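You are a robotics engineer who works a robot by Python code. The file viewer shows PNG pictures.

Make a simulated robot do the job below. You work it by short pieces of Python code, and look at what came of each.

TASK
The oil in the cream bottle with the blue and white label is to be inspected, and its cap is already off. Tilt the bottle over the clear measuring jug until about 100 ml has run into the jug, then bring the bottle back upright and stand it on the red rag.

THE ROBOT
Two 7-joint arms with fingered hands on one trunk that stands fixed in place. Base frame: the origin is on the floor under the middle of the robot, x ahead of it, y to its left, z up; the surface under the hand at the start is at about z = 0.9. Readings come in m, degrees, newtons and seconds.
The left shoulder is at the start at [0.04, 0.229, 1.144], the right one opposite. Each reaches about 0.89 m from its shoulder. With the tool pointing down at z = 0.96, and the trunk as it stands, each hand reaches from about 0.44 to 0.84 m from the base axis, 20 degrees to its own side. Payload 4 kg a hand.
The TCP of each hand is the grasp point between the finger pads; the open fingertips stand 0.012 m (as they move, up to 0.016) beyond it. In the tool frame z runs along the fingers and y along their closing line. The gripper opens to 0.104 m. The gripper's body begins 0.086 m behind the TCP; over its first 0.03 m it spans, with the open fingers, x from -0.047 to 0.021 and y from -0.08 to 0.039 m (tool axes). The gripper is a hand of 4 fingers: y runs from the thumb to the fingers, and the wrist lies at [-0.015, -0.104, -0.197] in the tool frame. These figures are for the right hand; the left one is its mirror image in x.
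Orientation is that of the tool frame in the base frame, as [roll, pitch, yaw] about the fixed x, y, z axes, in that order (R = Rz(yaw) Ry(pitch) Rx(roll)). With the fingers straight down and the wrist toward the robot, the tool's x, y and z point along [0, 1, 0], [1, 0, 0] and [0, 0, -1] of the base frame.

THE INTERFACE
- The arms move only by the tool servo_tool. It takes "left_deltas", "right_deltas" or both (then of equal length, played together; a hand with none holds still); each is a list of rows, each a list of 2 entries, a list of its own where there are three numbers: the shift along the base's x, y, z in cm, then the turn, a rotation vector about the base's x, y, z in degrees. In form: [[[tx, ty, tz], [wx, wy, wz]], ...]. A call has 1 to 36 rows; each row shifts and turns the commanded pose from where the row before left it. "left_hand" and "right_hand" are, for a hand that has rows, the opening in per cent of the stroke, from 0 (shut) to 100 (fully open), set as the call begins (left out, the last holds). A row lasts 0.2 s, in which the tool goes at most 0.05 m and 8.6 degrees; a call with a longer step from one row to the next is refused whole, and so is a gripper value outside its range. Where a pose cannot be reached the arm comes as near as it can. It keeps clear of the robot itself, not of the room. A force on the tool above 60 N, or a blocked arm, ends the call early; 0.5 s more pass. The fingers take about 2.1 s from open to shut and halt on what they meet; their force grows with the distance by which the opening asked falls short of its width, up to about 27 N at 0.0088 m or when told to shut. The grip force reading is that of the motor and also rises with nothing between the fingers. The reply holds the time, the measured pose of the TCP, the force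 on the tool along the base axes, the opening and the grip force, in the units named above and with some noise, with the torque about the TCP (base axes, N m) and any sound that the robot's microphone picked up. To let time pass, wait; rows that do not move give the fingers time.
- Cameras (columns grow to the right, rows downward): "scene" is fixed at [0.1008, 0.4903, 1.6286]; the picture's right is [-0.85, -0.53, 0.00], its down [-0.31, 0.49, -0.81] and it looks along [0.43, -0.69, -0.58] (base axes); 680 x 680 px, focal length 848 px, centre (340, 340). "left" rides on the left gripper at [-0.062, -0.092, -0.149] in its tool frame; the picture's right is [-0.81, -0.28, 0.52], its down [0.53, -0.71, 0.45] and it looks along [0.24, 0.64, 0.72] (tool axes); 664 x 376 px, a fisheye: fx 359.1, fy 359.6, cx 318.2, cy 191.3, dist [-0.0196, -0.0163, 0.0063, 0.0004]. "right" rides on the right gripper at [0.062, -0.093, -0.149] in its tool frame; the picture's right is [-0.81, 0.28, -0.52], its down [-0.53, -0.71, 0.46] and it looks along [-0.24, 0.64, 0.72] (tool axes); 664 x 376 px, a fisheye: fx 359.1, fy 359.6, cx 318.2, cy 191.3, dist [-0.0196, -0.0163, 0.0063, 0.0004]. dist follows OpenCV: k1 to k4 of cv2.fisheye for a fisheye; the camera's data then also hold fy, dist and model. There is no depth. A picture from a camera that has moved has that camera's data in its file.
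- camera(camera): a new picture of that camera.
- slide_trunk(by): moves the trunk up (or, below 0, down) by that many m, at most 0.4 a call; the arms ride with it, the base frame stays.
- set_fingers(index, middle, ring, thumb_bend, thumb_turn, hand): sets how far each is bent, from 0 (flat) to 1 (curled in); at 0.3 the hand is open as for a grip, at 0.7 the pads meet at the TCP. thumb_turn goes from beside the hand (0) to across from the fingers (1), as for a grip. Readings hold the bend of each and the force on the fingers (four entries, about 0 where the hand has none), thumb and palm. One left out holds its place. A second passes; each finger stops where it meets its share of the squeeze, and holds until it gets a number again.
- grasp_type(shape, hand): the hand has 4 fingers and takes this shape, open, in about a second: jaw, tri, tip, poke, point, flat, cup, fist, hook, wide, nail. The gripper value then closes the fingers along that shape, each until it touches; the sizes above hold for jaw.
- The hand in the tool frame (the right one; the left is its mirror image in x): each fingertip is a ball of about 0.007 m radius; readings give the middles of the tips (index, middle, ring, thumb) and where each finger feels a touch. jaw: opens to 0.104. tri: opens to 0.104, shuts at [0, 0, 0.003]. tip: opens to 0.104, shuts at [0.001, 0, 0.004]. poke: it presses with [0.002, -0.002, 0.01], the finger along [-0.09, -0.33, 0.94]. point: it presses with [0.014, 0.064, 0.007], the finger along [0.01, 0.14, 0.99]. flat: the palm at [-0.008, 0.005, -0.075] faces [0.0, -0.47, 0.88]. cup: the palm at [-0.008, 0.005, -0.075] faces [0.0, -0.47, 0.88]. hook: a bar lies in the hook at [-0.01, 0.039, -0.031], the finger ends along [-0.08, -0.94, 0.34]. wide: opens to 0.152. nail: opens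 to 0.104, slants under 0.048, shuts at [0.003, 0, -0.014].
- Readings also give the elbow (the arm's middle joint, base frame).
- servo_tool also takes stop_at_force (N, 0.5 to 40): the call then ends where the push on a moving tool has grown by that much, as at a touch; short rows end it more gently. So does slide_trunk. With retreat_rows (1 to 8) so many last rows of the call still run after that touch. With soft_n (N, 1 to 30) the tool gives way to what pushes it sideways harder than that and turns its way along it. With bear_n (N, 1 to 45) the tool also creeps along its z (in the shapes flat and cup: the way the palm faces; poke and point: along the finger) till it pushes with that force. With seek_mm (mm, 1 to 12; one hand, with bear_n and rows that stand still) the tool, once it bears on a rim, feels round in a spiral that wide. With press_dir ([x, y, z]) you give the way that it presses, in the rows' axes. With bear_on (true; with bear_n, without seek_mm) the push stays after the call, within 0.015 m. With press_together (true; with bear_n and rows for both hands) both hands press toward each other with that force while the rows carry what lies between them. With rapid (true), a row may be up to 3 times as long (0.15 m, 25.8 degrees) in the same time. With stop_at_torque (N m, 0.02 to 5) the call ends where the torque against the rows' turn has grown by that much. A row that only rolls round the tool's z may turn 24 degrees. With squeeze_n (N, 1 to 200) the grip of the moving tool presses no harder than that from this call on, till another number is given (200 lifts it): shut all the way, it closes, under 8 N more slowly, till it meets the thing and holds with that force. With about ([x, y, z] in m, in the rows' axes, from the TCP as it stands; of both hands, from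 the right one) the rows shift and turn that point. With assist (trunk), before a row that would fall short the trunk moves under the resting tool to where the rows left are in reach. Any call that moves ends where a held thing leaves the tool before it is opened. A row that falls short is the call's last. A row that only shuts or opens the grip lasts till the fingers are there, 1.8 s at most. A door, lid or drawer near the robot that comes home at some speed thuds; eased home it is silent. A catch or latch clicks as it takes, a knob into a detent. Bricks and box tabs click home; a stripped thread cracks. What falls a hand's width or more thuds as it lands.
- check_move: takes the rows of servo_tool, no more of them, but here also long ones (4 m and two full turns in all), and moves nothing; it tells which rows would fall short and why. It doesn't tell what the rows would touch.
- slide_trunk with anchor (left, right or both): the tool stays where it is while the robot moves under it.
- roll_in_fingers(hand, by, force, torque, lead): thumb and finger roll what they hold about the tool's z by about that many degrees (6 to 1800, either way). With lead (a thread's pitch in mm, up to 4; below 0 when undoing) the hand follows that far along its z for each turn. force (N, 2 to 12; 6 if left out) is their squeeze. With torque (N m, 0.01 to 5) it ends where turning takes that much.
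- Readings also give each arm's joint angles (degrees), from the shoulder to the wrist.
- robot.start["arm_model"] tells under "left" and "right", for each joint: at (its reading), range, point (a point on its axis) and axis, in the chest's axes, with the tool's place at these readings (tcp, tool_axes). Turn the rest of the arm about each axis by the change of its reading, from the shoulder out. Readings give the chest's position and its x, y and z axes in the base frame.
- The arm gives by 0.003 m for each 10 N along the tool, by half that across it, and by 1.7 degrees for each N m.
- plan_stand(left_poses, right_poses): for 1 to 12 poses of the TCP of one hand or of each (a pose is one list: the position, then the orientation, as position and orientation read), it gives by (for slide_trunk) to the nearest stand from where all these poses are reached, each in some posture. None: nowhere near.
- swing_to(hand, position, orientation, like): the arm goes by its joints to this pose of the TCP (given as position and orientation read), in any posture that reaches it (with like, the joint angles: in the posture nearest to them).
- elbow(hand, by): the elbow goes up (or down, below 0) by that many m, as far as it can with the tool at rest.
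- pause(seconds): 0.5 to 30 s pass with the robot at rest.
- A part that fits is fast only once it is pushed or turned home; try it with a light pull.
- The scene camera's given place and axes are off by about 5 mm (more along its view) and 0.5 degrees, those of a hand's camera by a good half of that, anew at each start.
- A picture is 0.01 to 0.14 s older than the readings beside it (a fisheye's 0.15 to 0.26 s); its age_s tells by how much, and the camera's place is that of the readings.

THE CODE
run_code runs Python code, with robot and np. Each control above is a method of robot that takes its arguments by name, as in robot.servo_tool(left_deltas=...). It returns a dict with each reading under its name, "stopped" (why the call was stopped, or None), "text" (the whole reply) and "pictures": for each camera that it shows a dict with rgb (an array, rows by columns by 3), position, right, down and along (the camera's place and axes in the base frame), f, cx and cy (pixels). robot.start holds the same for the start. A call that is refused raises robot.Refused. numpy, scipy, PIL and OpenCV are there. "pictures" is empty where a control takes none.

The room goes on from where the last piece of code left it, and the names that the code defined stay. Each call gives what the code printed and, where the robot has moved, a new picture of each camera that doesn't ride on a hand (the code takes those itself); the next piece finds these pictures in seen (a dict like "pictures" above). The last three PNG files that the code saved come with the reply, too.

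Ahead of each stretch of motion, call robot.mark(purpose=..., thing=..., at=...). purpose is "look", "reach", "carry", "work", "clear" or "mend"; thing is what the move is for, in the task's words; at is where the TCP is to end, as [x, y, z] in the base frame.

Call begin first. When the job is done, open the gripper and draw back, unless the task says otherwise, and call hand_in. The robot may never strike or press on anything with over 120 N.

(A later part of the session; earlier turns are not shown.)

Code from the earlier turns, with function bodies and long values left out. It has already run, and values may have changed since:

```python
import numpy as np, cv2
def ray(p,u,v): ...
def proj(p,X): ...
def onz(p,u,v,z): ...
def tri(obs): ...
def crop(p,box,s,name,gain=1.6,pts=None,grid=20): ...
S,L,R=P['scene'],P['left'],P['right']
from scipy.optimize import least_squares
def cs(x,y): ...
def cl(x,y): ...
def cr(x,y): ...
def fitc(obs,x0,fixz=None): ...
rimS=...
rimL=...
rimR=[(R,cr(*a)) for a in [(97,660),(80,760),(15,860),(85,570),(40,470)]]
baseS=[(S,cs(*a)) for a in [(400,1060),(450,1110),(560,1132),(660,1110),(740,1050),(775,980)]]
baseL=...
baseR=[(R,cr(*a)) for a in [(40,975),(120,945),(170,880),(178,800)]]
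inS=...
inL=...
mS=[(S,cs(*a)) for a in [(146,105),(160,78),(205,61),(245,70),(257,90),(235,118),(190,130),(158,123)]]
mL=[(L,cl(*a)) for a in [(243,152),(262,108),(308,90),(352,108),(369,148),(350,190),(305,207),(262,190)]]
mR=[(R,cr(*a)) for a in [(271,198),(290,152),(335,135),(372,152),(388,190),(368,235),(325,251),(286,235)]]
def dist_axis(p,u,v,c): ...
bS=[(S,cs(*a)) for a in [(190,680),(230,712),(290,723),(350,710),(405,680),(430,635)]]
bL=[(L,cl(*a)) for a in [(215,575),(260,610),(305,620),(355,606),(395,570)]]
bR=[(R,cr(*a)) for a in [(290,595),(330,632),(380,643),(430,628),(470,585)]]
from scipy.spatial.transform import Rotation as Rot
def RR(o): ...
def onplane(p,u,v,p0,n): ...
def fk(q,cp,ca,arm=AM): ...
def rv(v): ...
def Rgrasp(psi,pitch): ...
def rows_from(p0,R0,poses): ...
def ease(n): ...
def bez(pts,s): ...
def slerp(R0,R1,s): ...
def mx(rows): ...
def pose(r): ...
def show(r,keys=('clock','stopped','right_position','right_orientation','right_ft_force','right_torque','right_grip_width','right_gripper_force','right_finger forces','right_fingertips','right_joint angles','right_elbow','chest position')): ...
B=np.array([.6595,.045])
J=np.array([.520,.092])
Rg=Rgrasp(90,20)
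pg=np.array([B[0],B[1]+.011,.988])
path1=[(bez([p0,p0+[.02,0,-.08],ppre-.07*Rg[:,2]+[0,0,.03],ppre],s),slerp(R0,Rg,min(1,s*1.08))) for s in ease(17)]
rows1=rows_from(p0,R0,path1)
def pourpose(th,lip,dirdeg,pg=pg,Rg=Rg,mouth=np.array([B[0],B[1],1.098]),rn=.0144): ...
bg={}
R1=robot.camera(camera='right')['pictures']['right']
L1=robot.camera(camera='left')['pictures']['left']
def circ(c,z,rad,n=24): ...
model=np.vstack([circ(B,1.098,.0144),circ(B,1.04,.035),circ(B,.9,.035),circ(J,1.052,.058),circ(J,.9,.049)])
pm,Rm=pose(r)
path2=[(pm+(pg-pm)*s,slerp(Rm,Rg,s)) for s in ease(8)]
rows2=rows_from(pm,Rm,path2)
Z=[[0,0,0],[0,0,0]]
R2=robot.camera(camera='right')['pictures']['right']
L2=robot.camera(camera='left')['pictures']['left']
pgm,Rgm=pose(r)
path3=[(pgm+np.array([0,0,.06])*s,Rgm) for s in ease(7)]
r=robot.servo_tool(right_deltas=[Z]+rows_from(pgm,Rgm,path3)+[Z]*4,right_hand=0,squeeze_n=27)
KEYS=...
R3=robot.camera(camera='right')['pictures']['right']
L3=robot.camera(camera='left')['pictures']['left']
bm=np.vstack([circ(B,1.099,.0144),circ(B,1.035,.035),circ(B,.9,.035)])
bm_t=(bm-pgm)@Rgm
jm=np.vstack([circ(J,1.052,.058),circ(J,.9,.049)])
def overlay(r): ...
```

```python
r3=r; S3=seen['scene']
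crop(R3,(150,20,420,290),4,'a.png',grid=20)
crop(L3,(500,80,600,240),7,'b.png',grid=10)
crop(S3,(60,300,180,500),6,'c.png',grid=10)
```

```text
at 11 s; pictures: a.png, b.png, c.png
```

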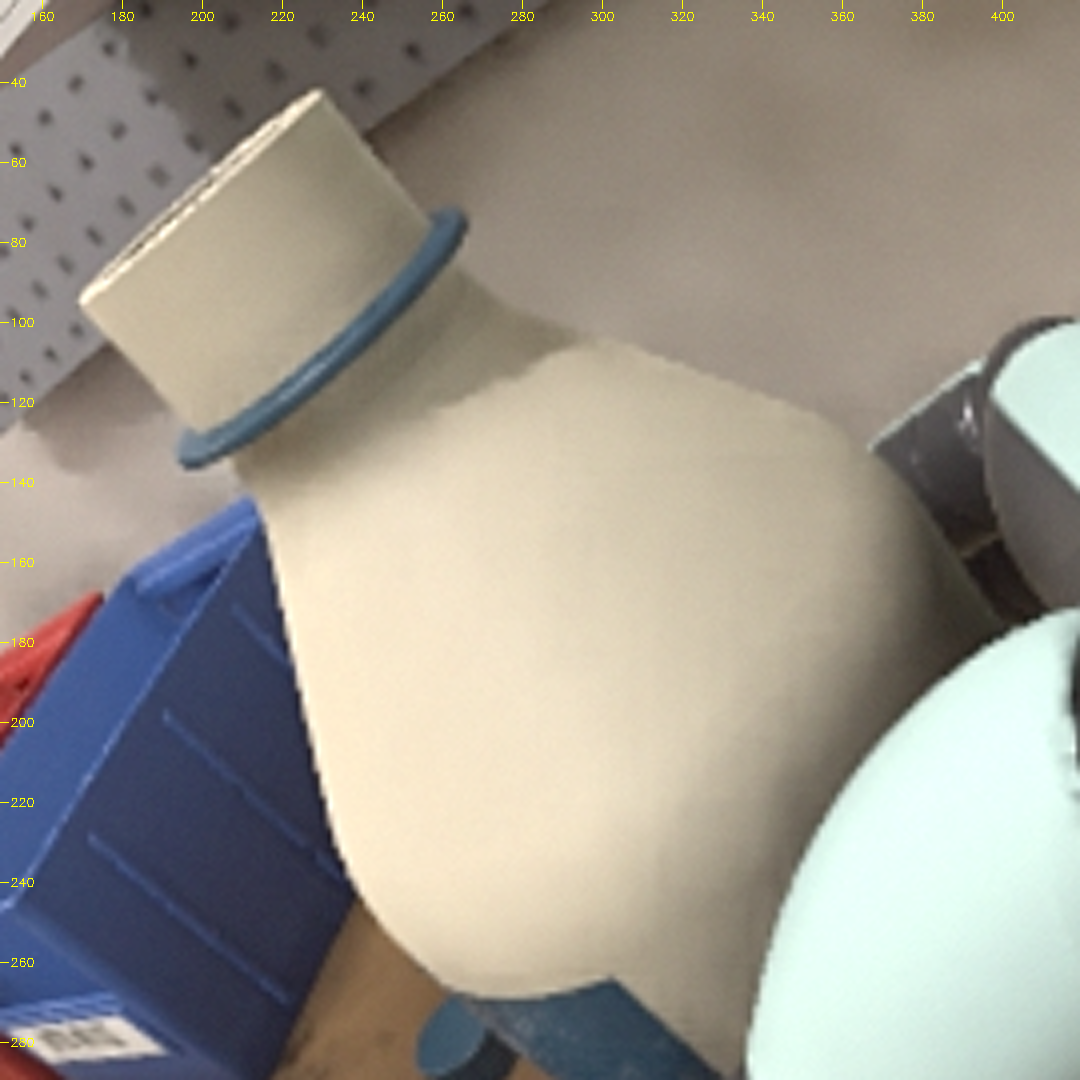

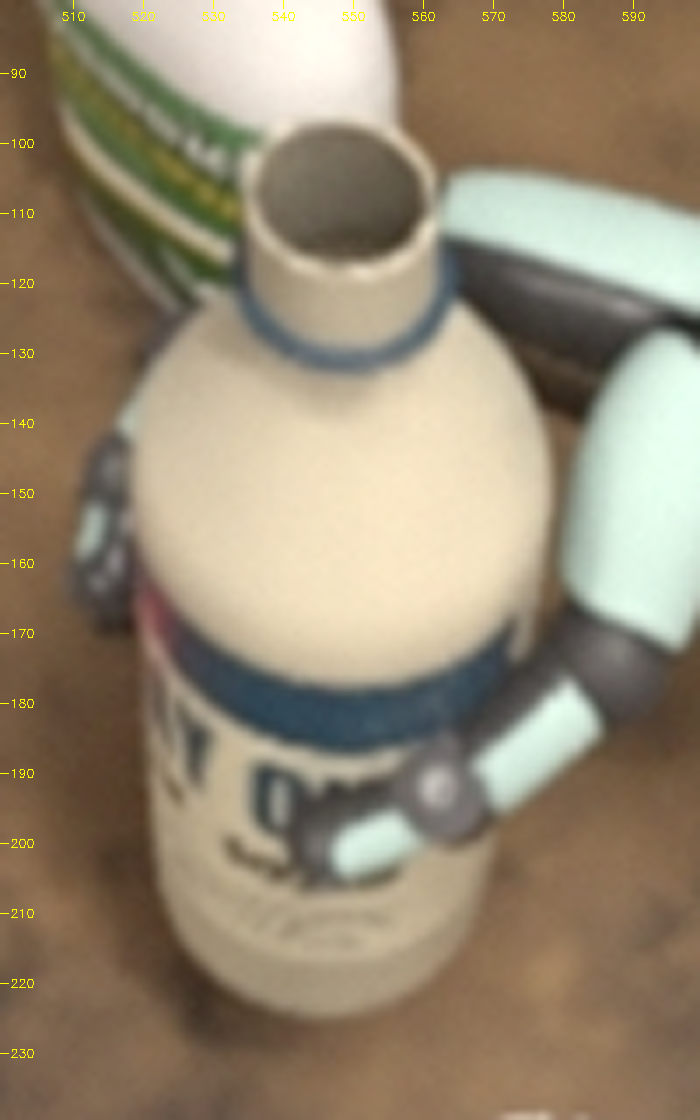

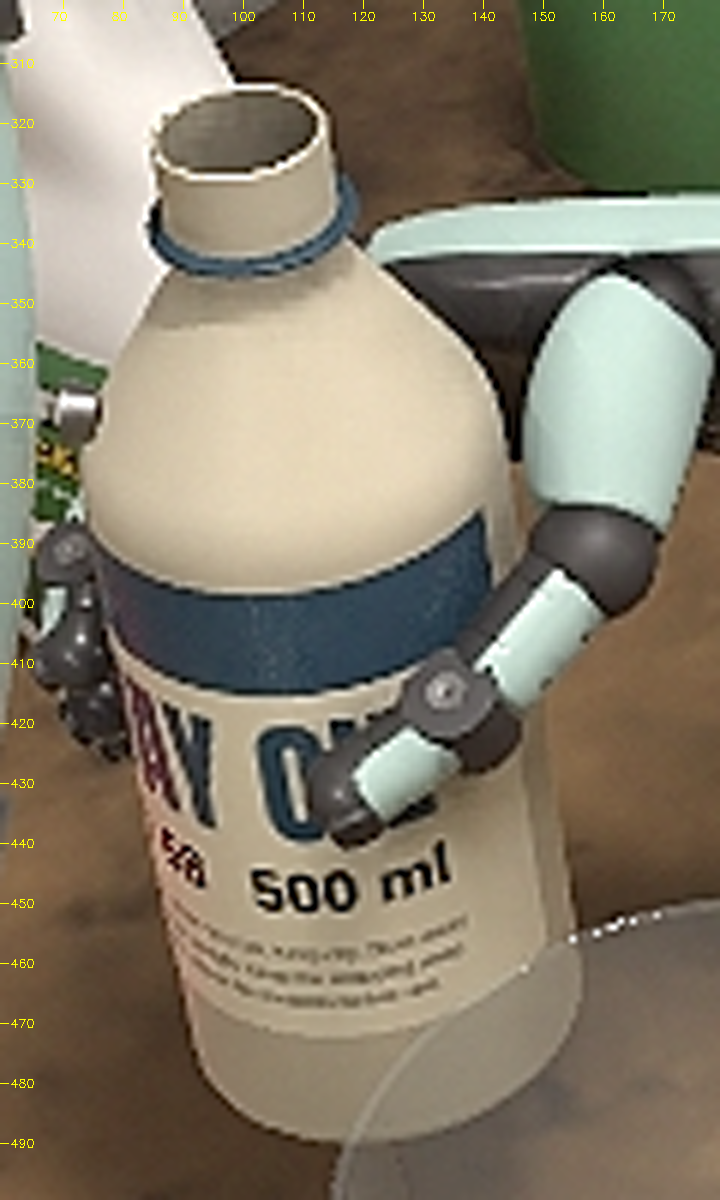

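```python
def cmap(x0,y0,s): return lambda x,y:(x0+x/s-0.5,y0+y/s-0.5)
a3=cmap(150,20,4); b3=cmap(500,80,7); c3=cmap(60,300,6)
def adj(p,e):
    C=np.stack([p['right'],p['down'],p['along']],1); C2=C@Rot.from_rotvec(e[3:]).as_matrix()
    q=dict(p); q['position']=np.array(p['position'])+C@e[:3]; q['right'],q['down'],q['along']=C2.T; return q
def d_circle(o,d,c,ax,rad):
    e1=np.cross(ax,[1,0,0]);e1/=np.linalg.norm(e1);e2=np.cross(ax,e1)
    a=np.linspace(0,2*np.pi,721); X=c+rad*(np.outer(np.cos(a),e1)+np.outer(np.sin(a),e2))
    dist=np.linalg.norm(np.cross(X-o,d),axis=1).min()
    t=((c-o)@ax)/(d@ax); sg=np.sign(np.linalg.norm(o+t*d-c)-rad)
    return sg*dist
def d_line(o,d,c,ax):
    n=np.cross(d,ax);n/=np.linalg.norm(n);return abs((o-c)@n)
cams={'S':(S,0),'L':(L,1),'R':(R,2),'S3':(S3,0),'L3':(L3,1),'R3':(R3,2),'R1':(R1,2)}
def nm(lst): return [({id(S):'S',id(L):'L',id(R):'R'}[id(p)],uv) for p,uv in lst]
h2=cmap(0,0,2)
O=dict(m0=nm(mS+mL+mR), b0=nm(bS+bL+bR), rim=nm(rimS+rimL[:8]+rimR[:3]), base=nm(baseS+baseL+baseR), inner=nm(inS+inL),
 sil0=[('S',cs(*a)) for a in [(180,640),(432,600),(140,470),(405,430)]]+[('L',cl(*a)) for a in [(192,500),(416,500)]]+[('R',cr(*a)) for a in [(270,540),(481,530)]]+[('R1',h2(*a)) for a in [(520,458),(620,555),(430,647),(500,692)]],
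 m3=[('L3',b3(*a)) for a in [(242,190),(275,132),(340,115),(410,140),(441,200),(415,258),(350,280),(275,255)]]+[('S3',c3(*a)) for a in [(150,145),(175,102),(245,84),(305,92),(329,120),(295,163),(220,181),(165,172)]]+[('R3',a3(*a)) for a in [(79,301),(319,89)]],
 sil3=[('L3',b3(*a)) for a in [(140,700),(150,830),(540,600),(498,840)]]+[('S3',c3(*a)) for a in [(130,750),(180,980),(545,720),(578,930)]]+[('R3',a3(*a)) for a in [(930,520),(990,605),(470,1005),(530,1070)]],
 b3=[('L3',b3(*a)) for a in [(190,955),(250,1003),(325,1019),(400,998),(455,945)]]+[('S3',c3(*a)) for a in [(215,1090),(280,1128),(370,1141),(470,1122),(550,1070)]]+[('R3',h2(*a)) for a in [(954,640),(930,705),(870,744),(800,742)]])
PT=[[('S',(269.3,511)),('L',(630,262)),('R',(75,333))],[('L',(441.5,135)),('R',(99,94)),('R1',h2(493,307)),('R3',h2(583,186))] if False else [('L',(441.5,135)),('R',(99,94)),('R1',h2(493,307))],[('S',(97.5,248.5)),('R',(277.5,142.5))]]
def unpack(x):
    return dict(e=x[:18].reshape(3,6),B=x[18:20],zt=x[20],H=x[21],rb=x[22],rn=x[23],rbb=x[24],J=x[25:27],zr=x[27],rr=x[28],rj=x[29],zi=x[30],ri=x[31],m3=x[32:35],ax3=np.array([x[35],x[36],1])/np.linalg.norm([x[35],x[36],1]))
def res(x,verbose=False):
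    u=unpack(x); C={k:adj(p,u['e'][i]) for k,(p,i) in cams.items()}; up=np.array([0,0,1.]); out={}
    rays=lambda k:[ray(C[c],*uv) for c,uv in O[k]]
    c0=np.array([*u['B'],u['zt']]); j0=np.array([*u['J'],0])
    out['m0']=[d_circle(o,d,c0+up*u['H'],up,u['rn']) for o,d in rays('m0')]
    out['b0']=[d_circle(o,d,c0+up*.002,up,u['rbb']) for o,d in rays('b0')]
    out['sil0']=[d_line(o,d,c0,up)-u['rb'] for o,d in rays('sil0')]
    out['rim']=[d_circle(o,d,j0+up*u['zr'],up,u['rr']) for o,d in rays('rim')]
    out['base']=[d_circle(o,d,j0+up*(u['zt']+.002),up,u['rj']) for o,d in rays('base')]
    out['inner']=[d_circle(o,d,j0+up*u['zi'],up,u['ri']) for o,d in rays('inner')]
    out['m3']=[d_circle(o,d,u['m3'],u['ax3'],u['rn']) for o,d in rays('m3')]
    out['sil3']=[d_line(o,d,u['m3'],u['ax3'])-u['rb'] for o,d in rays('sil3')]
    out['b3']=[d_circle(o,d,u['m3']-u['ax3']*(u['H']-.002),u['ax3'],u['rbb']) for o,d in rays('b3')]
    out['pt']=sum([list(tri([(C[c],*uv) for c,uv in pt])[1]) for pt in PT],[])
    if verbose:
        for k,v in out.items(): print(k,np.round(np.array(v)*1000,1))
    sig=np.array([[.005,.005,.008]+[.009]*3,[.003]*3+[.005]*3,[.003]*3+[.005]*3])
    return np.concatenate([np.concatenate([np.array(v) for v in out.values()])/.001,(u['e']/sig).ravel()])
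x0=np.array([0]*18+[.6595,.045,.9,.199,.035,.0144,.035,.52,.092,1.052,.058,.049,.908,.041,.66,.03,1.16,0,0],float)
sol=least_squares(res,x0,x_scale=.003,diff_step=None,loss='soft_l1',max_nfev=40,jac=lambda x:np.stack([(res(x+1e-4*e)-res(x-1e-4*e))/2e-4 for e in np.eye(len(x))],1))
U=unpack(sol.x); res(sol.x,True)
for k,v in U.items(): print(k,np.round(v,4))
p3,Rm3=pose(r3)
mouth_t=Rm3.T@(U['m3']-p3); ax_t=Rm3.T@U['ax3']; print(mouth_t,ax_t)
# profile
Rc=adj(R3,U['e'][2])
def prof(u,v):
    o,d=ray(Rc,u,v); ax=U['ax3']; n=np.cross(d,ax); n/=np.linalg.norm(n); rad=abs((o-U['m3'])@n)
    A=np.stack([d,-ax,n],1); t=np.linalg.solve(A,U['m3']-o); return round(t[1]+U['H'],4),round(rad,4)
print([prof(*a3(*a)) for a in [(425,215),(465,270),(510,310),(600,338),(700,368),(810,412),(860,445),(900,485),(232,465),(262,515),(290,650),(325,810),(350,885),(400,945)]])
```

```text
m0 [-1.1 -0.7 -0.3 -0.5 -0.2  0.1 -0.1 -0.4  0.4  0.4  0.7  0.5 -0.4 -0.8
 -0.3  0.1 -0.5  0.3  0.5  0.1 -0.1  0.1 -0.1 -0.3]
b0 [ 0.3 -1.2 -1.4 -1.5 -0.1 -0.3  0.6 -0.3 -0.1 -0.1  0.6  1.   0.5 -0.
 -0.1  0.5]
sil0 [-0.8 -0.5 -0.9  0.1  0.7 -0.3 -0.3 -0.2 -0.3 -2.4  1.   1.4]
rim [ 0.4  0.3  0.3 -0.1 -0.3 -0.2  0.3  0.5 -0.4 -0.6 -0.  -0.1  0.1  0.3
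  0.3 -0.2  0.2 -0.4 -0.7  0.8 -0.3  0.3  0.2]
base [ 1.   1.3  0.3  1.   1.5  1.8 -1.4 -1.3 -0.5  0.2 -0.4 -1.3 -0.3 -1.4
 -0.9  0.3 -0.7  1.   0.5]
inner [-0.7 -0.5 -0.9 -0.6 -0.1 -0.6 -0.9 -0.1 -0.2 -0.4  1.5  1.   0.2  0.1
 -0.1  0.3  0.7 -0.4  0.7  2.4]
m3 [-0.3 -0.3 -0.2  0.4  0.5  0.5  0.3  0.1  0.2  0.6 -0.1 -0.2 -0.4 -0.2
  0.1  0.9  0.1  0.6]
sil3 [ 0.6  0.1  0.9  1.7  0.5 -0.  -0.9 -0.2  0.   0.3 -1.   0.2]
b3 [ 0.4  0.6  0.9  0.9  0.7 -0.  -1.4 -1.3 -0.6 -0.1 -0.2  0.3 -0.7 -0.7]
pt [0.4 0.8 0.7 0.  0.4 0.4 0.3 0.3]
e [[ 0.0022 -0.0032  0.0092 -0.0076  0.0018 -0.0068]
 [-0.0014 -0.0018 -0.0001 -0.0015  0.0017 -0.0014]
 [-0.0026  0.002   0.0005 -0.0004  0.0006  0.0028]]
B [0.6582 0.0443]
zt 0.9017
H 0.1972
rb 0.0352
rn 0.0142
rbb 0.0342
J [0.5204 0.0908]
zr 1.0462
rr 0.0583
rj 0.0489
zi 0.9029
ri 0.0412
m3 [0.6582 0.0316 1.1545]
ax3 [-0.0013 -0.0238  0.9997]
[ 0.09170416 -0.003724   -0.06111269] [ 0.931267   -0.00375138 -0.36431813]
[(np.float64(0.1819), np.float64(0.0148)), (np.float64(0.1756), np.float64(0.0144)), (np.float64(0.1701), np.float64(0.0153)), (np.float64(0.1628), np.float64(0.0201)), (np.float64(0.1549), np.float64(0.0257)), (np.float64(0.1453), np.float64(0.0316)), (np.float64(0.1396), np.float64(0.0337)), (np.float64(0.1337), np.float64(0.0347)), (np.float64(0.1764), np.float64(0.0128)), (np.float64(0.1711), np.float64(0.014)), (np.float64(0.1604), np.float64(0.0207)), (np.float64(0.1475), np.float64(0.0293)), (np.float64(0.1408), np.float64(0.033)), (np.float64(0.1326), np.float64(0.0342))]
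at 11 s; pictures: none, as the robot has not moved
```

```python
Sc=adj(S,U['e'][0]); J=U['J']; zt=U['zt']
def rj(z): return U['rj']+(U['rr']-U['rj'])*(z-zt)/(U['zr']-zt)
from scipy.optimize import brentq
def oncone(p,u,v,near=True):
    o,d=ray(p,u,v); t0=((J-o[:2])@d[:2])/(d[:2]@d[:2])
    f=lambda t:np.hypot(*((o+t*d)[:2]-J))-rj((o+t*d)[2])
    return o+d*brentq(f,t0-.2,t0) if near else o+d*brentq(f,t0,t0+.2)
tk=cmap(200,490,8)
zs=[]
for a in [(203,960),(200,880),(193,805),(193,727),(187,659),(185,582),(176,515),(176,439)]:
    X=oncone(Sc,*tk(*a)); zs.append(X[2]); print(X.round(4),np.degrees(np.arctan2(X[1]-J[1],X[0]-J[0])).round(1))
zs=np.array(zs); print(np.diff(zs), np.sqrt(125e-6/np.diff(zs)/np.pi))
hs=np.array([.002,.133,.14,.1475,.155,.162,.171,.176,.197]); rs=np.array([.035,.035,.0333,.0297,.025,.020,.0145,.0142,.0142])-.001
def Vret(th,head=0):
    h=np.linspace(.002,.197,800); r_=np.interp(h,hs,rs); t=np.radians(th)
    lev=.197*np.cos(t)-rs[-1]*np.sin(t)+head
    s=np.clip((lev-h*np.cos(t))/np.sin(t)/r_,-1,1)
    A=r_**2*(np.pi/2+np.arcsin(s)+s*np.sqrt(1-s*s))
    return np.trapezoid(A,h)*1e6
for th in [1,30,40,45,50,55,58,60,62,64,66,68,70,72,74,76,78,80,82,85]: print(th,[round(Vret(th,hd)) for hd in (0,.003,.006)])
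```

```text
[0.4713 0.1007 0.9202] 168.6
[0.4702 0.1007 0.9367] 168.8
[0.4693 0.1014 0.9524] 168.3
[0.4682 0.1009 0.9672] 169.0
[0.4674 0.1015 0.9808] 168.6
[0.4664 0.1013 0.9951] 168.9
[0.4657 0.1023 1.0082] 168.1
[0.4648 0.1019 1.0215] 168.7
[0.01644959 0.01568689 0.01486301 0.01353691 0.01432952 0.01316536
 0.01329968] [0.04918159 0.050363   0.05174003 0.05421511 0.05269438 0.0549748
 0.05469649]
1 [570, 570, 570]
30 [566, 568, 569]
40 [564, 566, 568]
45 [563, 565, 567]
50 [561, 564, 566]
55 [555, 561, 565]
58 [548, 556, 562]
60 [543, 552, 559]
62 [536, 547, 555]
64 [529, 540, 550]
66 [519, 533, 544]
68 [508, 523, 536]
70 [495, 511, 527]
72 [478, 497, 515]
74 [456, 479, 499]
76 [429, 455, 479]
78 [393, 423, 452]
80 [353, 385, 416]
82 [310, 343, 376]
85 [245, 278, 312]
at 11 s; pictures: none, as the robot has not moved
```

```python
DIR=np.array([np.cos(np.radians(150)),np.sin(np.radians(150)),0]); AX=np.cross([0,0,1],DIR)
# upright tool orientation for the bottle as now held
v=np.cross(Rm3@ax_t,[0,0,1]); Rup=Rot.from_rotvec(v/np.linalg.norm(v)*np.arcsin(np.linalg.norm(v))).as_matrix()@Rm3
lip_t=mouth_t+U['rn']*(Rup.T@DIR)
def lippos(th):
    back=np.interp(th,[40,56,90],[.025,.012,.012]); z=np.interp(th,[40,56,65,72,80,90],[1.155,1.122,1.108,1.098,1.092,1.088])
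    return np.array([*J,z])-back*DIR
def ppose(th):
    Rm=rv(AX*th)@Rup; return lippos(th)-Rm@lip_t,Rm
e1=np.cross(ax_t,[0,1,0]);e1/=np.linalg.norm(e1);e2=np.cross(ax_t,e1)
hh=np.linspace(0,.197,30); aa=np.linspace(0,2*np.pi,24,endpoint=False)
bot_t=np.array([mouth_t-ax_t*(.197-h)+(np.interp(h,hs,rs)+.001)*(np.cos(a)*e1+np.sin(a)*e2) for h in hh for a in aa])
sph={'thumb':[((0,-.03,.003),.009),((0,-.043,-.018),.012),((0,-.042,-.055),.012),((0,-.025,-.085),.02)],'flange':[((-.014,-.065,-.135),.042)],'wrist':[((-.014,-.126,-.205),.06)],'cam':[((.062,-.093,-.149),.03)]}
jug=np.vstack([circ(J,z,rj(z),60) for z in np.linspace(zt,U['zr'],15)]+[np.array([[J[0]+.17*s+w,J[1]-.985*s,z] for s in np.linspace(.055,.105,6) for z in np.linspace(.94,1.042,8) for w in (-.01,.01)])])
from scipy.spatial import cKDTree
T=cKDTree(jug)
def clear(p,Rm):
    o={'bottle':T.query(bot_t@Rm.T+p)[0].min()}
    for k,l in sph.items(): o[k]=min(T.query(p+Rm@np.array(c))[0]-rad for c,rad in l)
    return {k:round(float(v),3) for k,v in o.items()}
pe,Re=ppose(56)
path4=[(bez([p3,p3+[-.003,.003,.05],pe+[.012,-.005,.014],pe],s),slerp(Rm3,Re,s)) for s in ease(16)]
for p,Rm in path4+[ppose(t) for t in (62,68,74,80,86)]:
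    lp=p+Rm@lip_t
    print(round(np.degrees(np.arccos((Rm@ax_t)[2])),1),p.round(3),'lip',lp.round(3),round(np.hypot(*(lp[:2]-J)),3),clear(p,Rm))
rows4=rows_from(p3,Rm3,path4); print(mx(rows4))
print(robot.check_move(right_deltas=rows_from(p3,Rm3,path4+[ppose(t) for t in (62,68,74,80,86)]))['text'])
```

```text
1.2 [0.662 0.058 1.049] lip [0.645 0.039 1.156] 0.135 {'bottle': 0.056, 'thumb': 0.041, 'flange': 0.046, 'wrist': 0.082, 'cam': 0.097}
1.9 [0.661 0.058 1.053] lip [0.642 0.041 1.16 ] 0.131 {'bottle': 0.056, 'thumb': 0.041, 'flange': 0.047, 'wrist': 0.083, 'cam': 0.099}
4.3 [0.66  0.058 1.059] lip [0.637 0.044 1.165] 0.126 {'bottle': 0.056, 'thumb': 0.041, 'flange': 0.048, 'wrist': 0.084, 'cam': 0.102}
7.7 [0.659 0.058 1.065] lip [0.63  0.047 1.171] 0.118 {'bottle': 0.055, 'thumb': 0.041, 'flange': 0.05, 'wrist': 0.086, 'cam': 0.105}
12.0 [0.657 0.058 1.072] lip [0.621 0.051 1.175] 0.108 {'bottle': 0.055, 'thumb': 0.041, 'flange': 0.052, 'wrist': 0.087, 'cam': 0.107}
16.9 [0.654 0.058 1.077] lip [0.61  0.056 1.178] 0.097 {'bottle': 0.054, 'thumb': 0.04, 'flange': 0.052, 'wrist': 0.087, 'cam': 0.107}
22.2 [0.65  0.058 1.08 ] lip [0.599 0.06  1.177] 0.084 {'bottle': 0.052, 'thumb': 0.038, 'flange': 0.052, 'wrist': 0.087, 'cam': 0.105}
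27.7 [0.645 0.057 1.081] lip [0.586 0.064 1.173] 0.071 {'bottle': 0.049, 'thumb': 0.035, 'flange': 0.05, 'wrist': 0.086, 'cam': 0.1}
33.2 [0.64  0.056 1.08 ] lip [0.574 0.068 1.167] 0.058 {'bottle': 0.045, 'thumb': 0.03, 'flange': 0.047, 'wrist': 0.085, 'cam': 0.094}
38.5 [0.635 0.056 1.078] lip [0.562 0.072 1.159] 0.046 {'bottle': 0.04, 'thumb': 0.026, 'flange': 0.044, 'wrist': 0.083, 'cam': 0.088}
43.4 [0.631 0.056 1.075] lip [0.553 0.075 1.15 ] 0.036 {'bottle': 0.034, 'thumb': 0.021, 'flange': 0.04, 'wrist': 0.081, 'cam': 0.082}
47.7 [0.628 0.056 1.072] lip [0.544 0.079 1.141] 0.027 {'bottle': 0.028, 'thumb': 0.018, 'flange': 0.036, 'wrist': 0.079, 'cam': 0.077}
51.2 [0.625 0.057 1.07 ] lip [0.538 0.081 1.133] 0.02 {'bottle': 0.023, 'thumb': 0.016, 'flange': 0.032, 'wrist': 0.077, 'cam': 0.071}
53.8 [0.623 0.057 1.068] lip [0.534 0.083 1.127] 0.016 {'bottle': 0.019, 'thumb': 0.014, 'flange': 0.029, 'wrist': 0.076, 'cam': 0.067}
55.5 [0.622 0.058 1.067] lip [0.532 0.084 1.123] 0.013 {'bottle': 0.017, 'thumb': 0.014, 'flange': 0.027, 'wrist': 0.075, 'cam': 0.064}
56.0 [0.622 0.058 1.066] lip [0.531 0.085 1.122] 0.012 {'bottle': 0.016, 'thumb': 0.014, 'flange': 0.026, 'wrist': 0.075, 'cam': 0.063}
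62.0 [0.626 0.055 1.067] lip [0.531 0.085 1.113] 0.012 {'bottle': 0.016, 'thumb': 0.021, 'flange': 0.025, 'wrist': 0.073, 'cam': 0.056}
68.0 [0.63  0.053 1.068] lip [0.531 0.085 1.104] 0.012 {'bottle': 0.016, 'thumb': 0.028, 'flange': 0.025, 'wrist': 0.071, 'cam': 0.05}
74.0 [0.633 0.051 1.072] lip [0.531 0.085 1.096] 0.012 {'bottle': 0.016, 'thumb': 0.031, 'flange': 0.025, 'wrist': 0.07, 'cam': 0.046}
80.0 [0.634 0.05  1.079] lip [0.531 0.085 1.092] 0.012 {'bottle': 0.019, 'thumb': 0.035, 'flange': 0.028, 'wrist': 0.07, 'cam': 0.043}
86.0 [0.635 0.05  1.087] lip [0.531 0.085 1.09 ] 0.012 {'bottle': 0.023, 'thumb': 0.041, 'flange': 0.031, 'wrist': 0.071, 'cam': 0.042}
(np.float64(0.676475744684981), np.float64(5.5238979126487076))
every row is in reach
right fingertips at the last pose, as now bent (base frame): [[0.64, 0.067, 1.11], [0.652, 0.056, 1.113], [0.661, 0.043, 1.121], [0.626, 0.038, 1.06]]
at 11 s; pictures: scene
```

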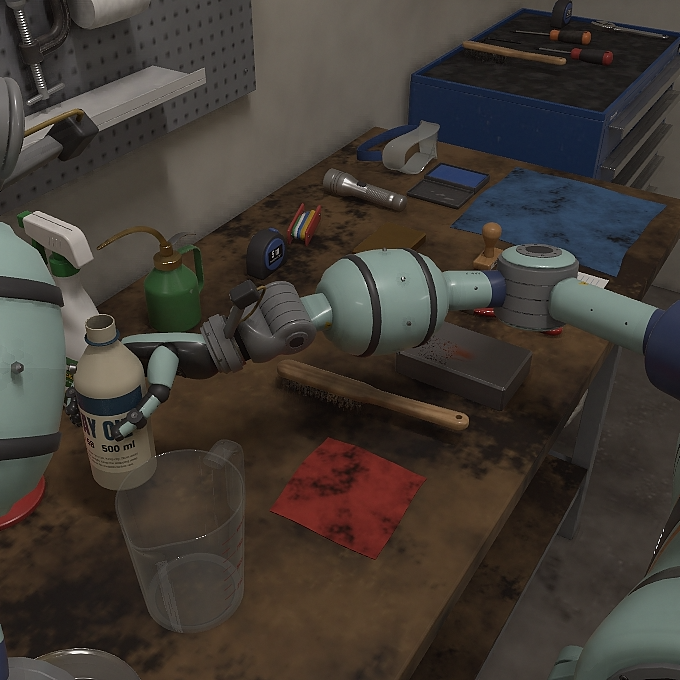

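```python
def lippos(th):
    back=np.interp(th,[40,56,90],[.025,.012,.012]); z=np.interp(th,[40,56,65,72,80,90],[1.158,1.127,1.111,1.101,1.094,1.09])
    return np.array([*J,z])-back*DIR
pe,Re=ppose(56)
path4=[(bez([p3,p3+[-.003,.003,.045],pe+[.012,-.005,.012],pe],s),slerp(Rm3,Re,s)) for s in ease(16)]
robot.mark(purpose='carry',thing='cream oil bottle',at=[float(x) for x in pe])
r=robot.servo_tool(right_deltas=rows_from(p3,Rm3,path4)+[Z]*5)
show(r,KEYS); cmd=path4[-1]
def state(r):
    p,Rm=pose(r); return round(float(np.degrees(np.arccos((Rm@ax_t)[2]))),2),(p+Rm@lip_t).round(4)
print(state(r),cmd[0])
bm_t=np.array([mouth_t-ax_t*(.197-h)+rad*(np.cos(a)*e1+np.sin(a)*e2) for h,rad in [(.197,.0142),(.133,.035),(.002,.034)] for a in aa])
jm=np.vstack([circ(J,U['zr'],U['rr']),circ(J,zt+.002,U['rj'])])
def snap(): return {c:robot.camera(camera=c)['pictures'][c] for c in ('scene','left','right')}
def views(V,r,ov=True):
    o=overlay(r)
    crop(V['right'],(0,0,664,376),2,'a.png',pts=proj(adj(V['right'],U['e'][2]),o) if ov else None,grid=40)
    crop(V['left'],(480,130,664,376),4,'b.png',pts=proj(adj(V['left'],U['e'][1]),o) if ov else None,grid=40)
    crop(V['scene'],(50,330,300,650),3,'c.png',pts=proj(adj(V['scene'],U['e'][0]),o) if ov else None,grid=40)
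V56=snap(); r56=r; views(V56,r)
```

```text
clock 16.1
stopped None
right_position [0.6189, 0.0574, 1.0713]
right_orientation [129.0, -21.9, 130.0]
right_ft_force [-0.1, 0.4, -5.0]
right_mean force [0.0, 0.1, -4.71]
right_torque [0.19, 0.01, 0.01]
right_grip_width 0.0466
right_gripper_force 27.3
right_finger forces [22.6, 8.0, 4.1, 0.1, 35.6, 0.1]
right_touch [[0.0071, 0.0341, -0.0238], [-0.0111, 0.0261, 0.001], [-0.0277, 0.0292, -0.0019], [0.0001, -0.0339, -0.0124]]
right_joint angles [62.5, 29.7, -61.0, 108.8, -165.0, 35.5, -107.5]
right_elbow [0.3283, -0.3778, 1.0146]
sound None
(56.13, array([0.5278, 0.0845, 1.1267])) [0.62167256 0.05770713 1.07118621]
at 16 s; pictures: scene, a.png, b.png, c.png
```

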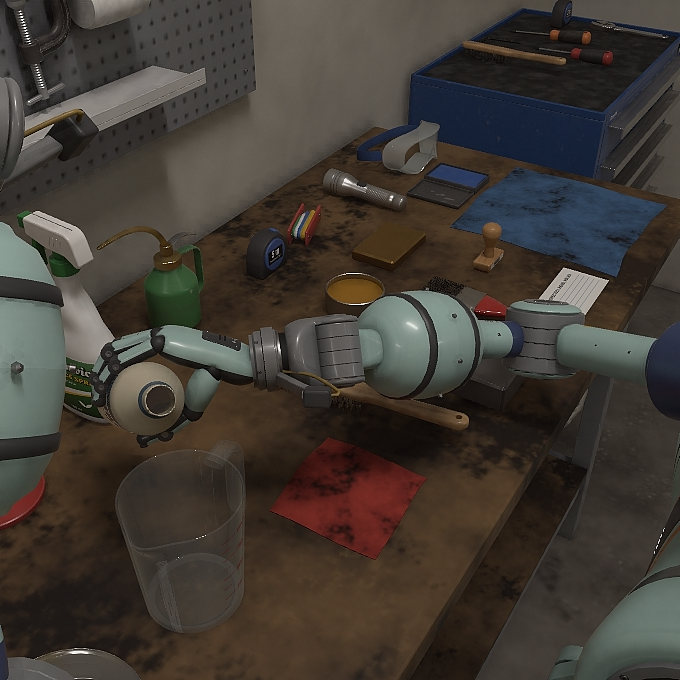

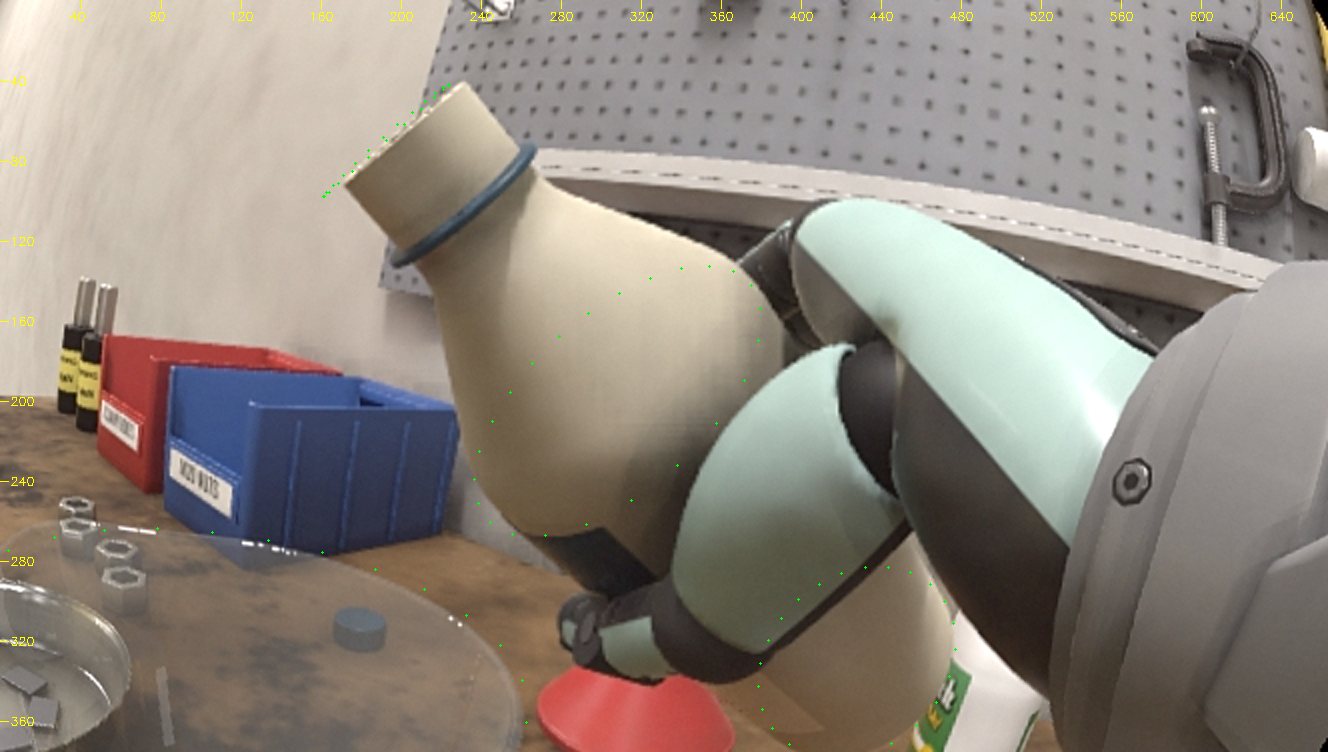

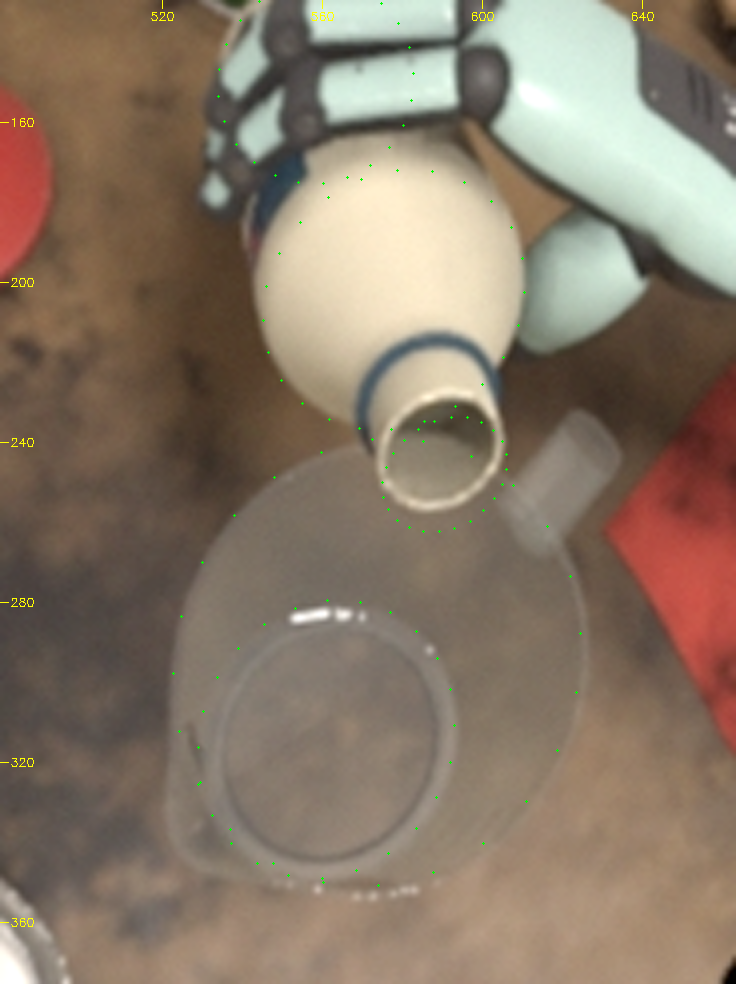

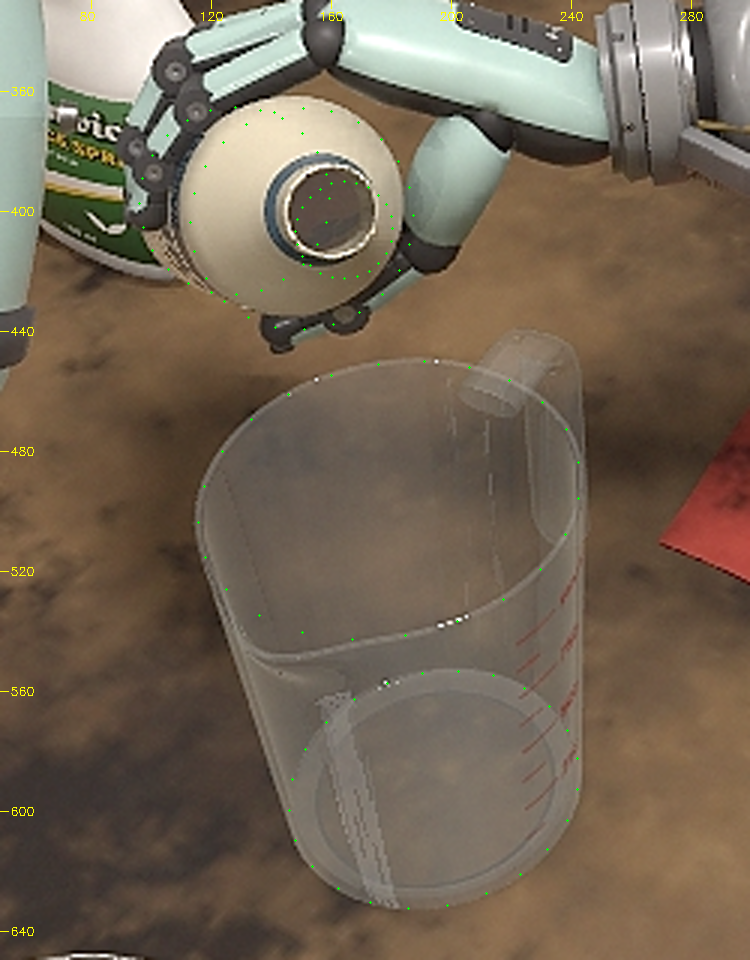

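```python
q=np.array(r['right_joint angles']); cp=np.array(r['chest position']); ca=r['chest axes']
t,Rt,pts=fk(q,cp,ca); pm,Rm=pose(r)
off=Rt.T@(pm-t); dR=Rt.T@Rm
print(off,np.degrees(Rot.from_matrix(dR).as_rotvec()),pts.round(3))
def ik(p,Rm,q0,j5):
    def f(x):
        qq=np.array([*x[:4],j5,*x[4:]]); t,Rt,_=fk(qq,cp,ca)
        return np.r_[(t+Rt@off-p)*10,Rot.from_matrix(Rt@dR@Rm.T).as_rotvec()]
    s=least_squares(f,np.r_[q0[:4],q0[5:]]); qq=np.array([*s.x[:4],j5,*s.x[4:]]); return qq,fk(qq,cp,ca)[2],s.cost
for j5 in (-165,-160,-150):
    qq=q
    for th in (56,62,68,74,80,86):
        qq,pts,c=ik(*ppose(th),qq,j5); print(j5,th,qq.round(0),'elbow',pts[3].round(3),'wrist',pts[5].round(3),round(c,6))
```

```text
[-0.0120086   0.00208253  0.01111022] [0.49472774 0.07412952 0.48922726] [[ 0.041 -0.158  1.144]
 [ 0.041 -0.229  1.144]
 [ 0.121 -0.28   1.103]
 [ 0.325 -0.376  1.013]
 [ 0.386 -0.294  1.039]
 [ 0.457 -0.106  1.113]
 [ 0.498 -0.07   1.112]]
-165 56 [  65.   30.  -64.  108. -165.   35. -105.] elbow [ 0.329 -0.38   1.026] wrist [ 0.46  -0.106  1.115] 0.0
-165 62 [  60.   28.  -58.  108. -165.   34. -116.] elbow [ 0.322 -0.37   1.   ] wrist [ 0.461 -0.107  1.108] 0.0
-165 68 [  56.   26.  -54.  107. -165.   33. -127.] elbow [ 0.316 -0.36   0.98 ] wrist [ 0.462 -0.107  1.102] 0.0
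-165 74 [  53.   25.  -51.  107. -165.   32. -135.] elbow [ 0.311 -0.352  0.967] wrist [ 0.462 -0.107  1.099] 0.0
-165 80 [  52.   24.  -49.  107. -165.   30. -143.] elbow [ 0.308 -0.347  0.959] wrist [ 0.462 -0.107  1.097] 0.0
-165 86 [  51.   23.  -48.  107. -165.   29. -150.] elbow [ 0.307 -0.343  0.955] wrist [ 0.462 -0.107  1.098] 0.0
-160 56 [  58.   27.  -55.  108. -160.   37. -117.] elbow [ 0.321 -0.363  0.992] wrist [ 0.46  -0.106  1.115] 0.0
-160 62 [  54.   25.  -50.  108. -160.   36. -128.] elbow [ 0.314 -0.351  0.97 ] wrist [ 0.461 -0.107  1.108] 0.0
-160 68 [  51.   23.  -47.  107. -160.   35. -138.] elbow [ 0.307 -0.341  0.954] wrist [ 0.462 -0.107  1.102] 0.0
-160 74 [  49.   21.  -45.  107. -160.   33. -146.] elbow [ 0.303 -0.333  0.944] wrist [ 0.462 -0.107  1.098] 0.0
-160 80 [  48.   20.  -43.  107. -160.   32. -153.] elbow [ 0.301 -0.329  0.939] wrist [ 0.462 -0.107  1.097] 0.0
-160 86 [  48.   20.  -43.  107. -160.   30. -159.] elbow [ 0.3   -0.327  0.937] wrist [ 0.462 -0.107  1.098] 0.0
-150 56 [  37.    1.  -22.  108. -150.   53. -164.] elbow [ 0.273 -0.222  0.887] wrist [ 0.46  -0.106  1.115] 0.0
-150 62 [  38.    4.  -25.  108. -150.   49. -166.] elbow [ 0.275 -0.24   0.889] wrist [ 0.461 -0.107  1.108] 0.0
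-150 68 [  38.    6.  -26.  107. -150.   45. -170.] elbow [ 0.275 -0.25   0.89 ] wrist [ 0.462 -0.107  1.102] 0.0
-150 74 [  38.    7.  -28.  107. -150.   41. -174.] elbow [ 0.276 -0.259  0.892] wrist [ 0.462 -0.107  1.098] 0.0
-150 80 [  39.    9.  -29.  107. -150.   39. -178.] elbow [ 0.277 -0.266  0.895] wrist [ 0.462 -0.107  1.097] 0.0
-150 86 [  40.   10.  -31.  107. -150.   36. -182.] elbow [ 0.28  -0.273  0.899] wrist [ 0.462 -0.107  1.098] 0.0
at 16 s; pictures: none, as the robot has not moved
```

```python
def ppose2(th,yaw,roll):
    Rm=rv([0,0,yaw])@rv(AX*th)@rv([0,0,roll])@Rup
    D=rv([0,0,yaw])@DIR
    a=Rm@ax_t; dn=np.array([0,0,-1.]); dn=dn-a*(dn@a); dn/=np.linalg.norm(dn)
    lt=mouth_t+U['rn']*(Rm.T@dn)
    lp=lippos(th); back=np.linalg.norm(lp[:2]-J); lp=np.array([*J,lp[2]])-back*D
    return lp-Rm@lt,Rm
SH=pts[1]
def ik_el(p,Rm,q0,ez,cp=cp):
    def f(x):
        t,Rt,pp=fk(x,cp,ca)
        return np.r_[(t+Rt@off-p)*10,Rot.from_matrix(Rt@dR@Rm.T).as_rotvec(),(pp[3][2]-ez)*5]
    s=least_squares(f,q0); return s.x,fk(s.x,cp,ca)[2],s.cost
for yaw in (-30,-20,-10,0,10):
    for roll in (-20,-10,0,10,20,30):
        p,Rm=ppose2(78,yaw,roll); qq,pp,c=ik_el(p,Rm,q,1.04)
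        print(yaw,roll,qq.round(0),'wr',pp[5].round(3),'el',pp[3].round(2),clear(p,Rm))
```

```text
-30 -20 [  71.   25.  -90.  115. -222.   85.  -80.] wr [ 0.376 -0.032  1.031] el [ 0.35 -0.35  1.04] {'bottle': 0.02, 'thumb': 0.008, 'flange': 0.033, 'wrist': 0.079, 'cam': 0.019}
-30 -10 [  70.   27.  -84.  119. -210.   80.  -90.] wr [ 0.371 -0.043  1.064] el [ 0.34 -0.36  1.04] {'bottle': 0.02, 'thumb': 0.01, 'flange': 0.043, 'wrist': 0.091, 'cam': 0.031}
-30 0 [  70.   28.  -77.  121. -197.   78. -100.] wr [ 0.371 -0.051  1.098] el [ 0.34 -0.36  1.04] {'bottle': 0.019, 'thumb': 0.005, 'flange': 0.054, 'wrist': 0.103, 'cam': 0.045}
-30 10 [  69.   27.  -70.  121. -183.   78. -112.] wr [ 0.377 -0.056  1.132] el [ 0.34 -0.36  1.04] {'bottle': 0.02, 'thumb': 0.003, 'flange': 0.065, 'wrist': 0.117, 'cam': 0.06}
-30 20 [  69.   25.  -63.  119. -170.   81. -123.] wr [ 0.387 -0.058  1.165] el [ 0.35 -0.35  1.04] {'bottle': 0.02, 'thumb': 0.005, 'flange': 0.076, 'wrist': 0.131, 'cam': 0.075}
-30 30 [  69.   21.  -57.  116. -159.   86. -133.] wr [ 0.403 -0.057  1.196] el [ 0.36 -0.33  1.04] {'bottle': 0.019, 'thumb': 0.01, 'flange': 0.088, 'wrist': 0.145, 'cam': 0.09}
-20 -20 [  71.   29.  -88.  113. -223.   71.  -73.] wr [ 0.399 -0.055  1.031] el [ 0.34 -0.37  1.04] {'bottle': 0.02, 'thumb': 0.007, 'flange': 0.016, 'wrist': 0.078, 'cam': 0.019}
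-20 -10 [  70.   30.  -82.  117. -210.   65.  -86.] wr [ 0.396 -0.067  1.064] el [ 0.34 -0.38  1.04] {'bottle': 0.02, 'thumb': 0.012, 'flange': 0.028, 'wrist': 0.088, 'cam': 0.031}
-20 0 [  69.   31.  -75.  118. -194.   62. -100.] wr [ 0.398 -0.075  1.098] el [ 0.33 -0.38  1.04] {'bottle': 0.02, 'thumb': 0.018, 'flange': 0.041, 'wrist': 0.098, 'cam': 0.045}
-20 10 [  69.   30.  -68.  118. -177.   62. -115.] wr [ 0.404 -0.079  1.132] el [ 0.34 -0.37  1.04] {'bottle': 0.02, 'thumb': 0.017, 'flange': 0.054, 'wrist': 0.109, 'cam': 0.06}
-20 20 [  68.   27.  -61.  116. -162.   67. -129.] wr [ 0.415 -0.079  1.165] el [ 0.34 -0.36  1.04] {'bottle': 0.02, 'thumb': 0.015, 'flange': 0.068, 'wrist': 0.122, 'cam': 0.075}
-20 30 [  68.   23.  -55.  112. -151.   74. -142.] wr [ 0.43  -0.075  1.196] el [ 0.35 -0.34  1.04] {'bottle': 0.02, 'thumb': 0.016, 'flange': 0.082, 'wrist': 0.136, 'cam': 0.09}
-10 -20 [  70.   31.  -86.  110. -227.   56.  -65.] wr [ 0.427 -0.074  1.031] el [ 0.34 -0.38  1.04] {'bottle': 0.02, 'thumb': 0.018, 'flange': 0.002, 'wrist': 0.061, 'cam': 0.019}
-10 -10 [  69.   32.  -79.  113. -211.   49.  -81.] wr [ 0.426 -0.086  1.064] el [ 0.33 -0.39  1.04] {'bottle': 0.02, 'thumb': 0.02, 'flange': 0.016, 'wrist': 0.072, 'cam': 0.031}
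-10 0 [  68.   32.  -73.  114. -190.   45. -101.] wr [ 0.429 -0.094  1.098] el [ 0.33 -0.39  1.04] {'bottle': 0.02, 'thumb': 0.024, 'flange': 0.032, 'wrist': 0.083, 'cam': 0.045}
-10 10 [  68.   31.  -66.  113. -169.   47. -122.] wr [ 0.436 -0.097  1.132] el [ 0.33 -0.38  1.04] {'bottle': 0.02, 'thumb': 0.03, 'flange': 0.048, 'wrist': 0.096, 'cam': 0.06}
-10 20 [  68.   28.  -60.  110. -152.   54. -140.] wr [ 0.446 -0.095  1.165] el [ 0.34 -0.37  1.04] {'bottle': 0.02, 'thumb': 0.031, 'flange': 0.064, 'wrist': 0.111, 'cam': 0.075}
-10 30 [  68.   23.  -53.  106. -141.   64. -153.] wr [ 0.46  -0.089  1.196] el [ 0.35 -0.34  1.04] {'bottle': 0.02, 'thumb': 0.031, 'flange': 0.079, 'wrist': 0.127, 'cam': 0.09}
0 -20 [  70.   31.  -84.  104. -234.   43.  -54.] wr [ 0.457 -0.088  1.031] el [ 0.33 -0.38  1.04] {'bottle': 0.02, 'thumb': 0.025, 'flange': -0.005, 'wrist': 0.047, 'cam': 0.019}
0 -10 [  69.   33.  -77.  107. -214.   33.  -74.] wr [ 0.458 -0.1    1.064] el [ 0.33 -0.39  1.04] {'bottle': 0.02, 'thumb': 0.033, 'flange': 0.011, 'wrist': 0.059, 'cam': 0.031}
0 0 [  68.   32.  -71.  107. -185.   29. -105.] wr [ 0.462 -0.107  1.098] el [ 0.33 -0.39  1.04] {'bottle': 0.019, 'thumb': 0.036, 'flange': 0.029, 'wrist': 0.071, 'cam': 0.045}
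0 10 [  68.   31.  -64.  106. -155.   34. -135.] wr [ 0.469 -0.109  1.132] el [ 0.33 -0.38  1.04] {'bottle': 0.02, 'thumb': 0.039, 'flange': 0.046, 'wrist': 0.086, 'cam': 0.059}
0 20 [  68.   27.  -58.  104. -137.   44. -155.] wr [ 0.48  -0.105  1.165] el [ 0.34 -0.36  1.04] {'bottle': 0.02, 'thumb': 0.042, 'flange': 0.062, 'wrist': 0.103, 'cam': 0.073}
0 30 [  68.   22.  -52.  100. -129.   57. -168.] wr [ 0.492 -0.096  1.196] el [ 0.35 -0.33  1.04] {'bottle': 0.019, 'thumb': 0.045, 'flange': 0.078, 'wrist': 0.121, 'cam': 0.088}
10 -20 [  70.   30.  -82.   98. -248.   31.  -36.] wr [ 0.489 -0.096  1.031] el [ 0.34 -0.37  1.04] {'bottle': 0.02, 'thumb': 0.031, 'flange': -0.008, 'wrist': 0.037, 'cam': 0.017}
10 -10 [  69.   31.  -76.   99. -227.   18.  -59.] wr [ 0.492 -0.108  1.064] el [ 0.33 -0.38  1.04] {'bottle': 0.02, 'thumb': 0.036, 'flange': 0.009, 'wrist': 0.05, 'cam': 0.022}
10 0 [  68.   31.  -69.  100. -168.   14. -120.] wr [ 0.497 -0.114  1.098] el [ 0.33 -0.38  1.04] {'bottle': 0.02, 'thumb': 0.037, 'flange': 0.026, 'wrist': 0.063, 'cam': 0.033}
10 10 [  68.   28.  -62.   98. -129.   24. -162.] wr [ 0.505 -0.115  1.132] el [ 0.34 -0.37  1.04] {'bottle': 0.02, 'thumb': 0.039, 'flange': 0.044, 'wrist': 0.08, 'cam': 0.047}
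10 20 [  68.   24.  -56.   96. -118.   39. -177.] wr [ 0.514 -0.109  1.165] el [ 0.35 -0.35  1.04] {'bottle': 0.02, 'thumb': 0.042, 'flange': 0.062, 'wrist': 0.099, 'cam': 0.063}
10 30 [  68.   19.  -49.   92. -115.   55. -185.] wr [ 0.525 -0.098  1.196] el [ 0.36 -0.32  1.04] {'bottle': 0.02, 'thumb': 0.045, 'flange': 0.079, 'wrist': 0.118, 'cam': 0.08}
at 16 s; pictures: none, as the robot has not moved
```

```python
def roll_of(th): return float(np.interp(th,[56,65,80],[0,10,12]))
def PP(th): return ppose2(th,0,roll_of(th))
TH=56
def tilt(to,n,still=0):
    global TH,cmd,r
    path=[PP(TH+(to-TH)*s) for s in (ease(n) if n>2 else np.arange(1,n+1)/n)]
    r=robot.servo_tool(right_deltas=rows_from(*cmd,path)+[Z]*still)
    cmd=path[-1]; TH=to
    print('t',r['clock'],'th',to,state(r),'F',r.get('right_mean force'),'el',r['right_elbow'],'q',r['right_joint angles'][4:],r['stopped'],r.get('sound'))
    return r
robot.mark(purpose='work',thing='pour about 100 ml of oil into the measuring jug',at=[float(x) for x in PP(78)[0]])
tilt(65,7,4)
V65=snap(); views(V65,r,False)
```

```text
t 18.4 th 65 (65.17, array([0.5281, 0.0826, 1.1106])) F [0.18, -0.28, -4.91] el [0.3326, -0.3892, 1.0622] q [-150.7, 32.6, -123.1] None None
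at 19 s; pictures: scene, a.png, b.png, c.png
```

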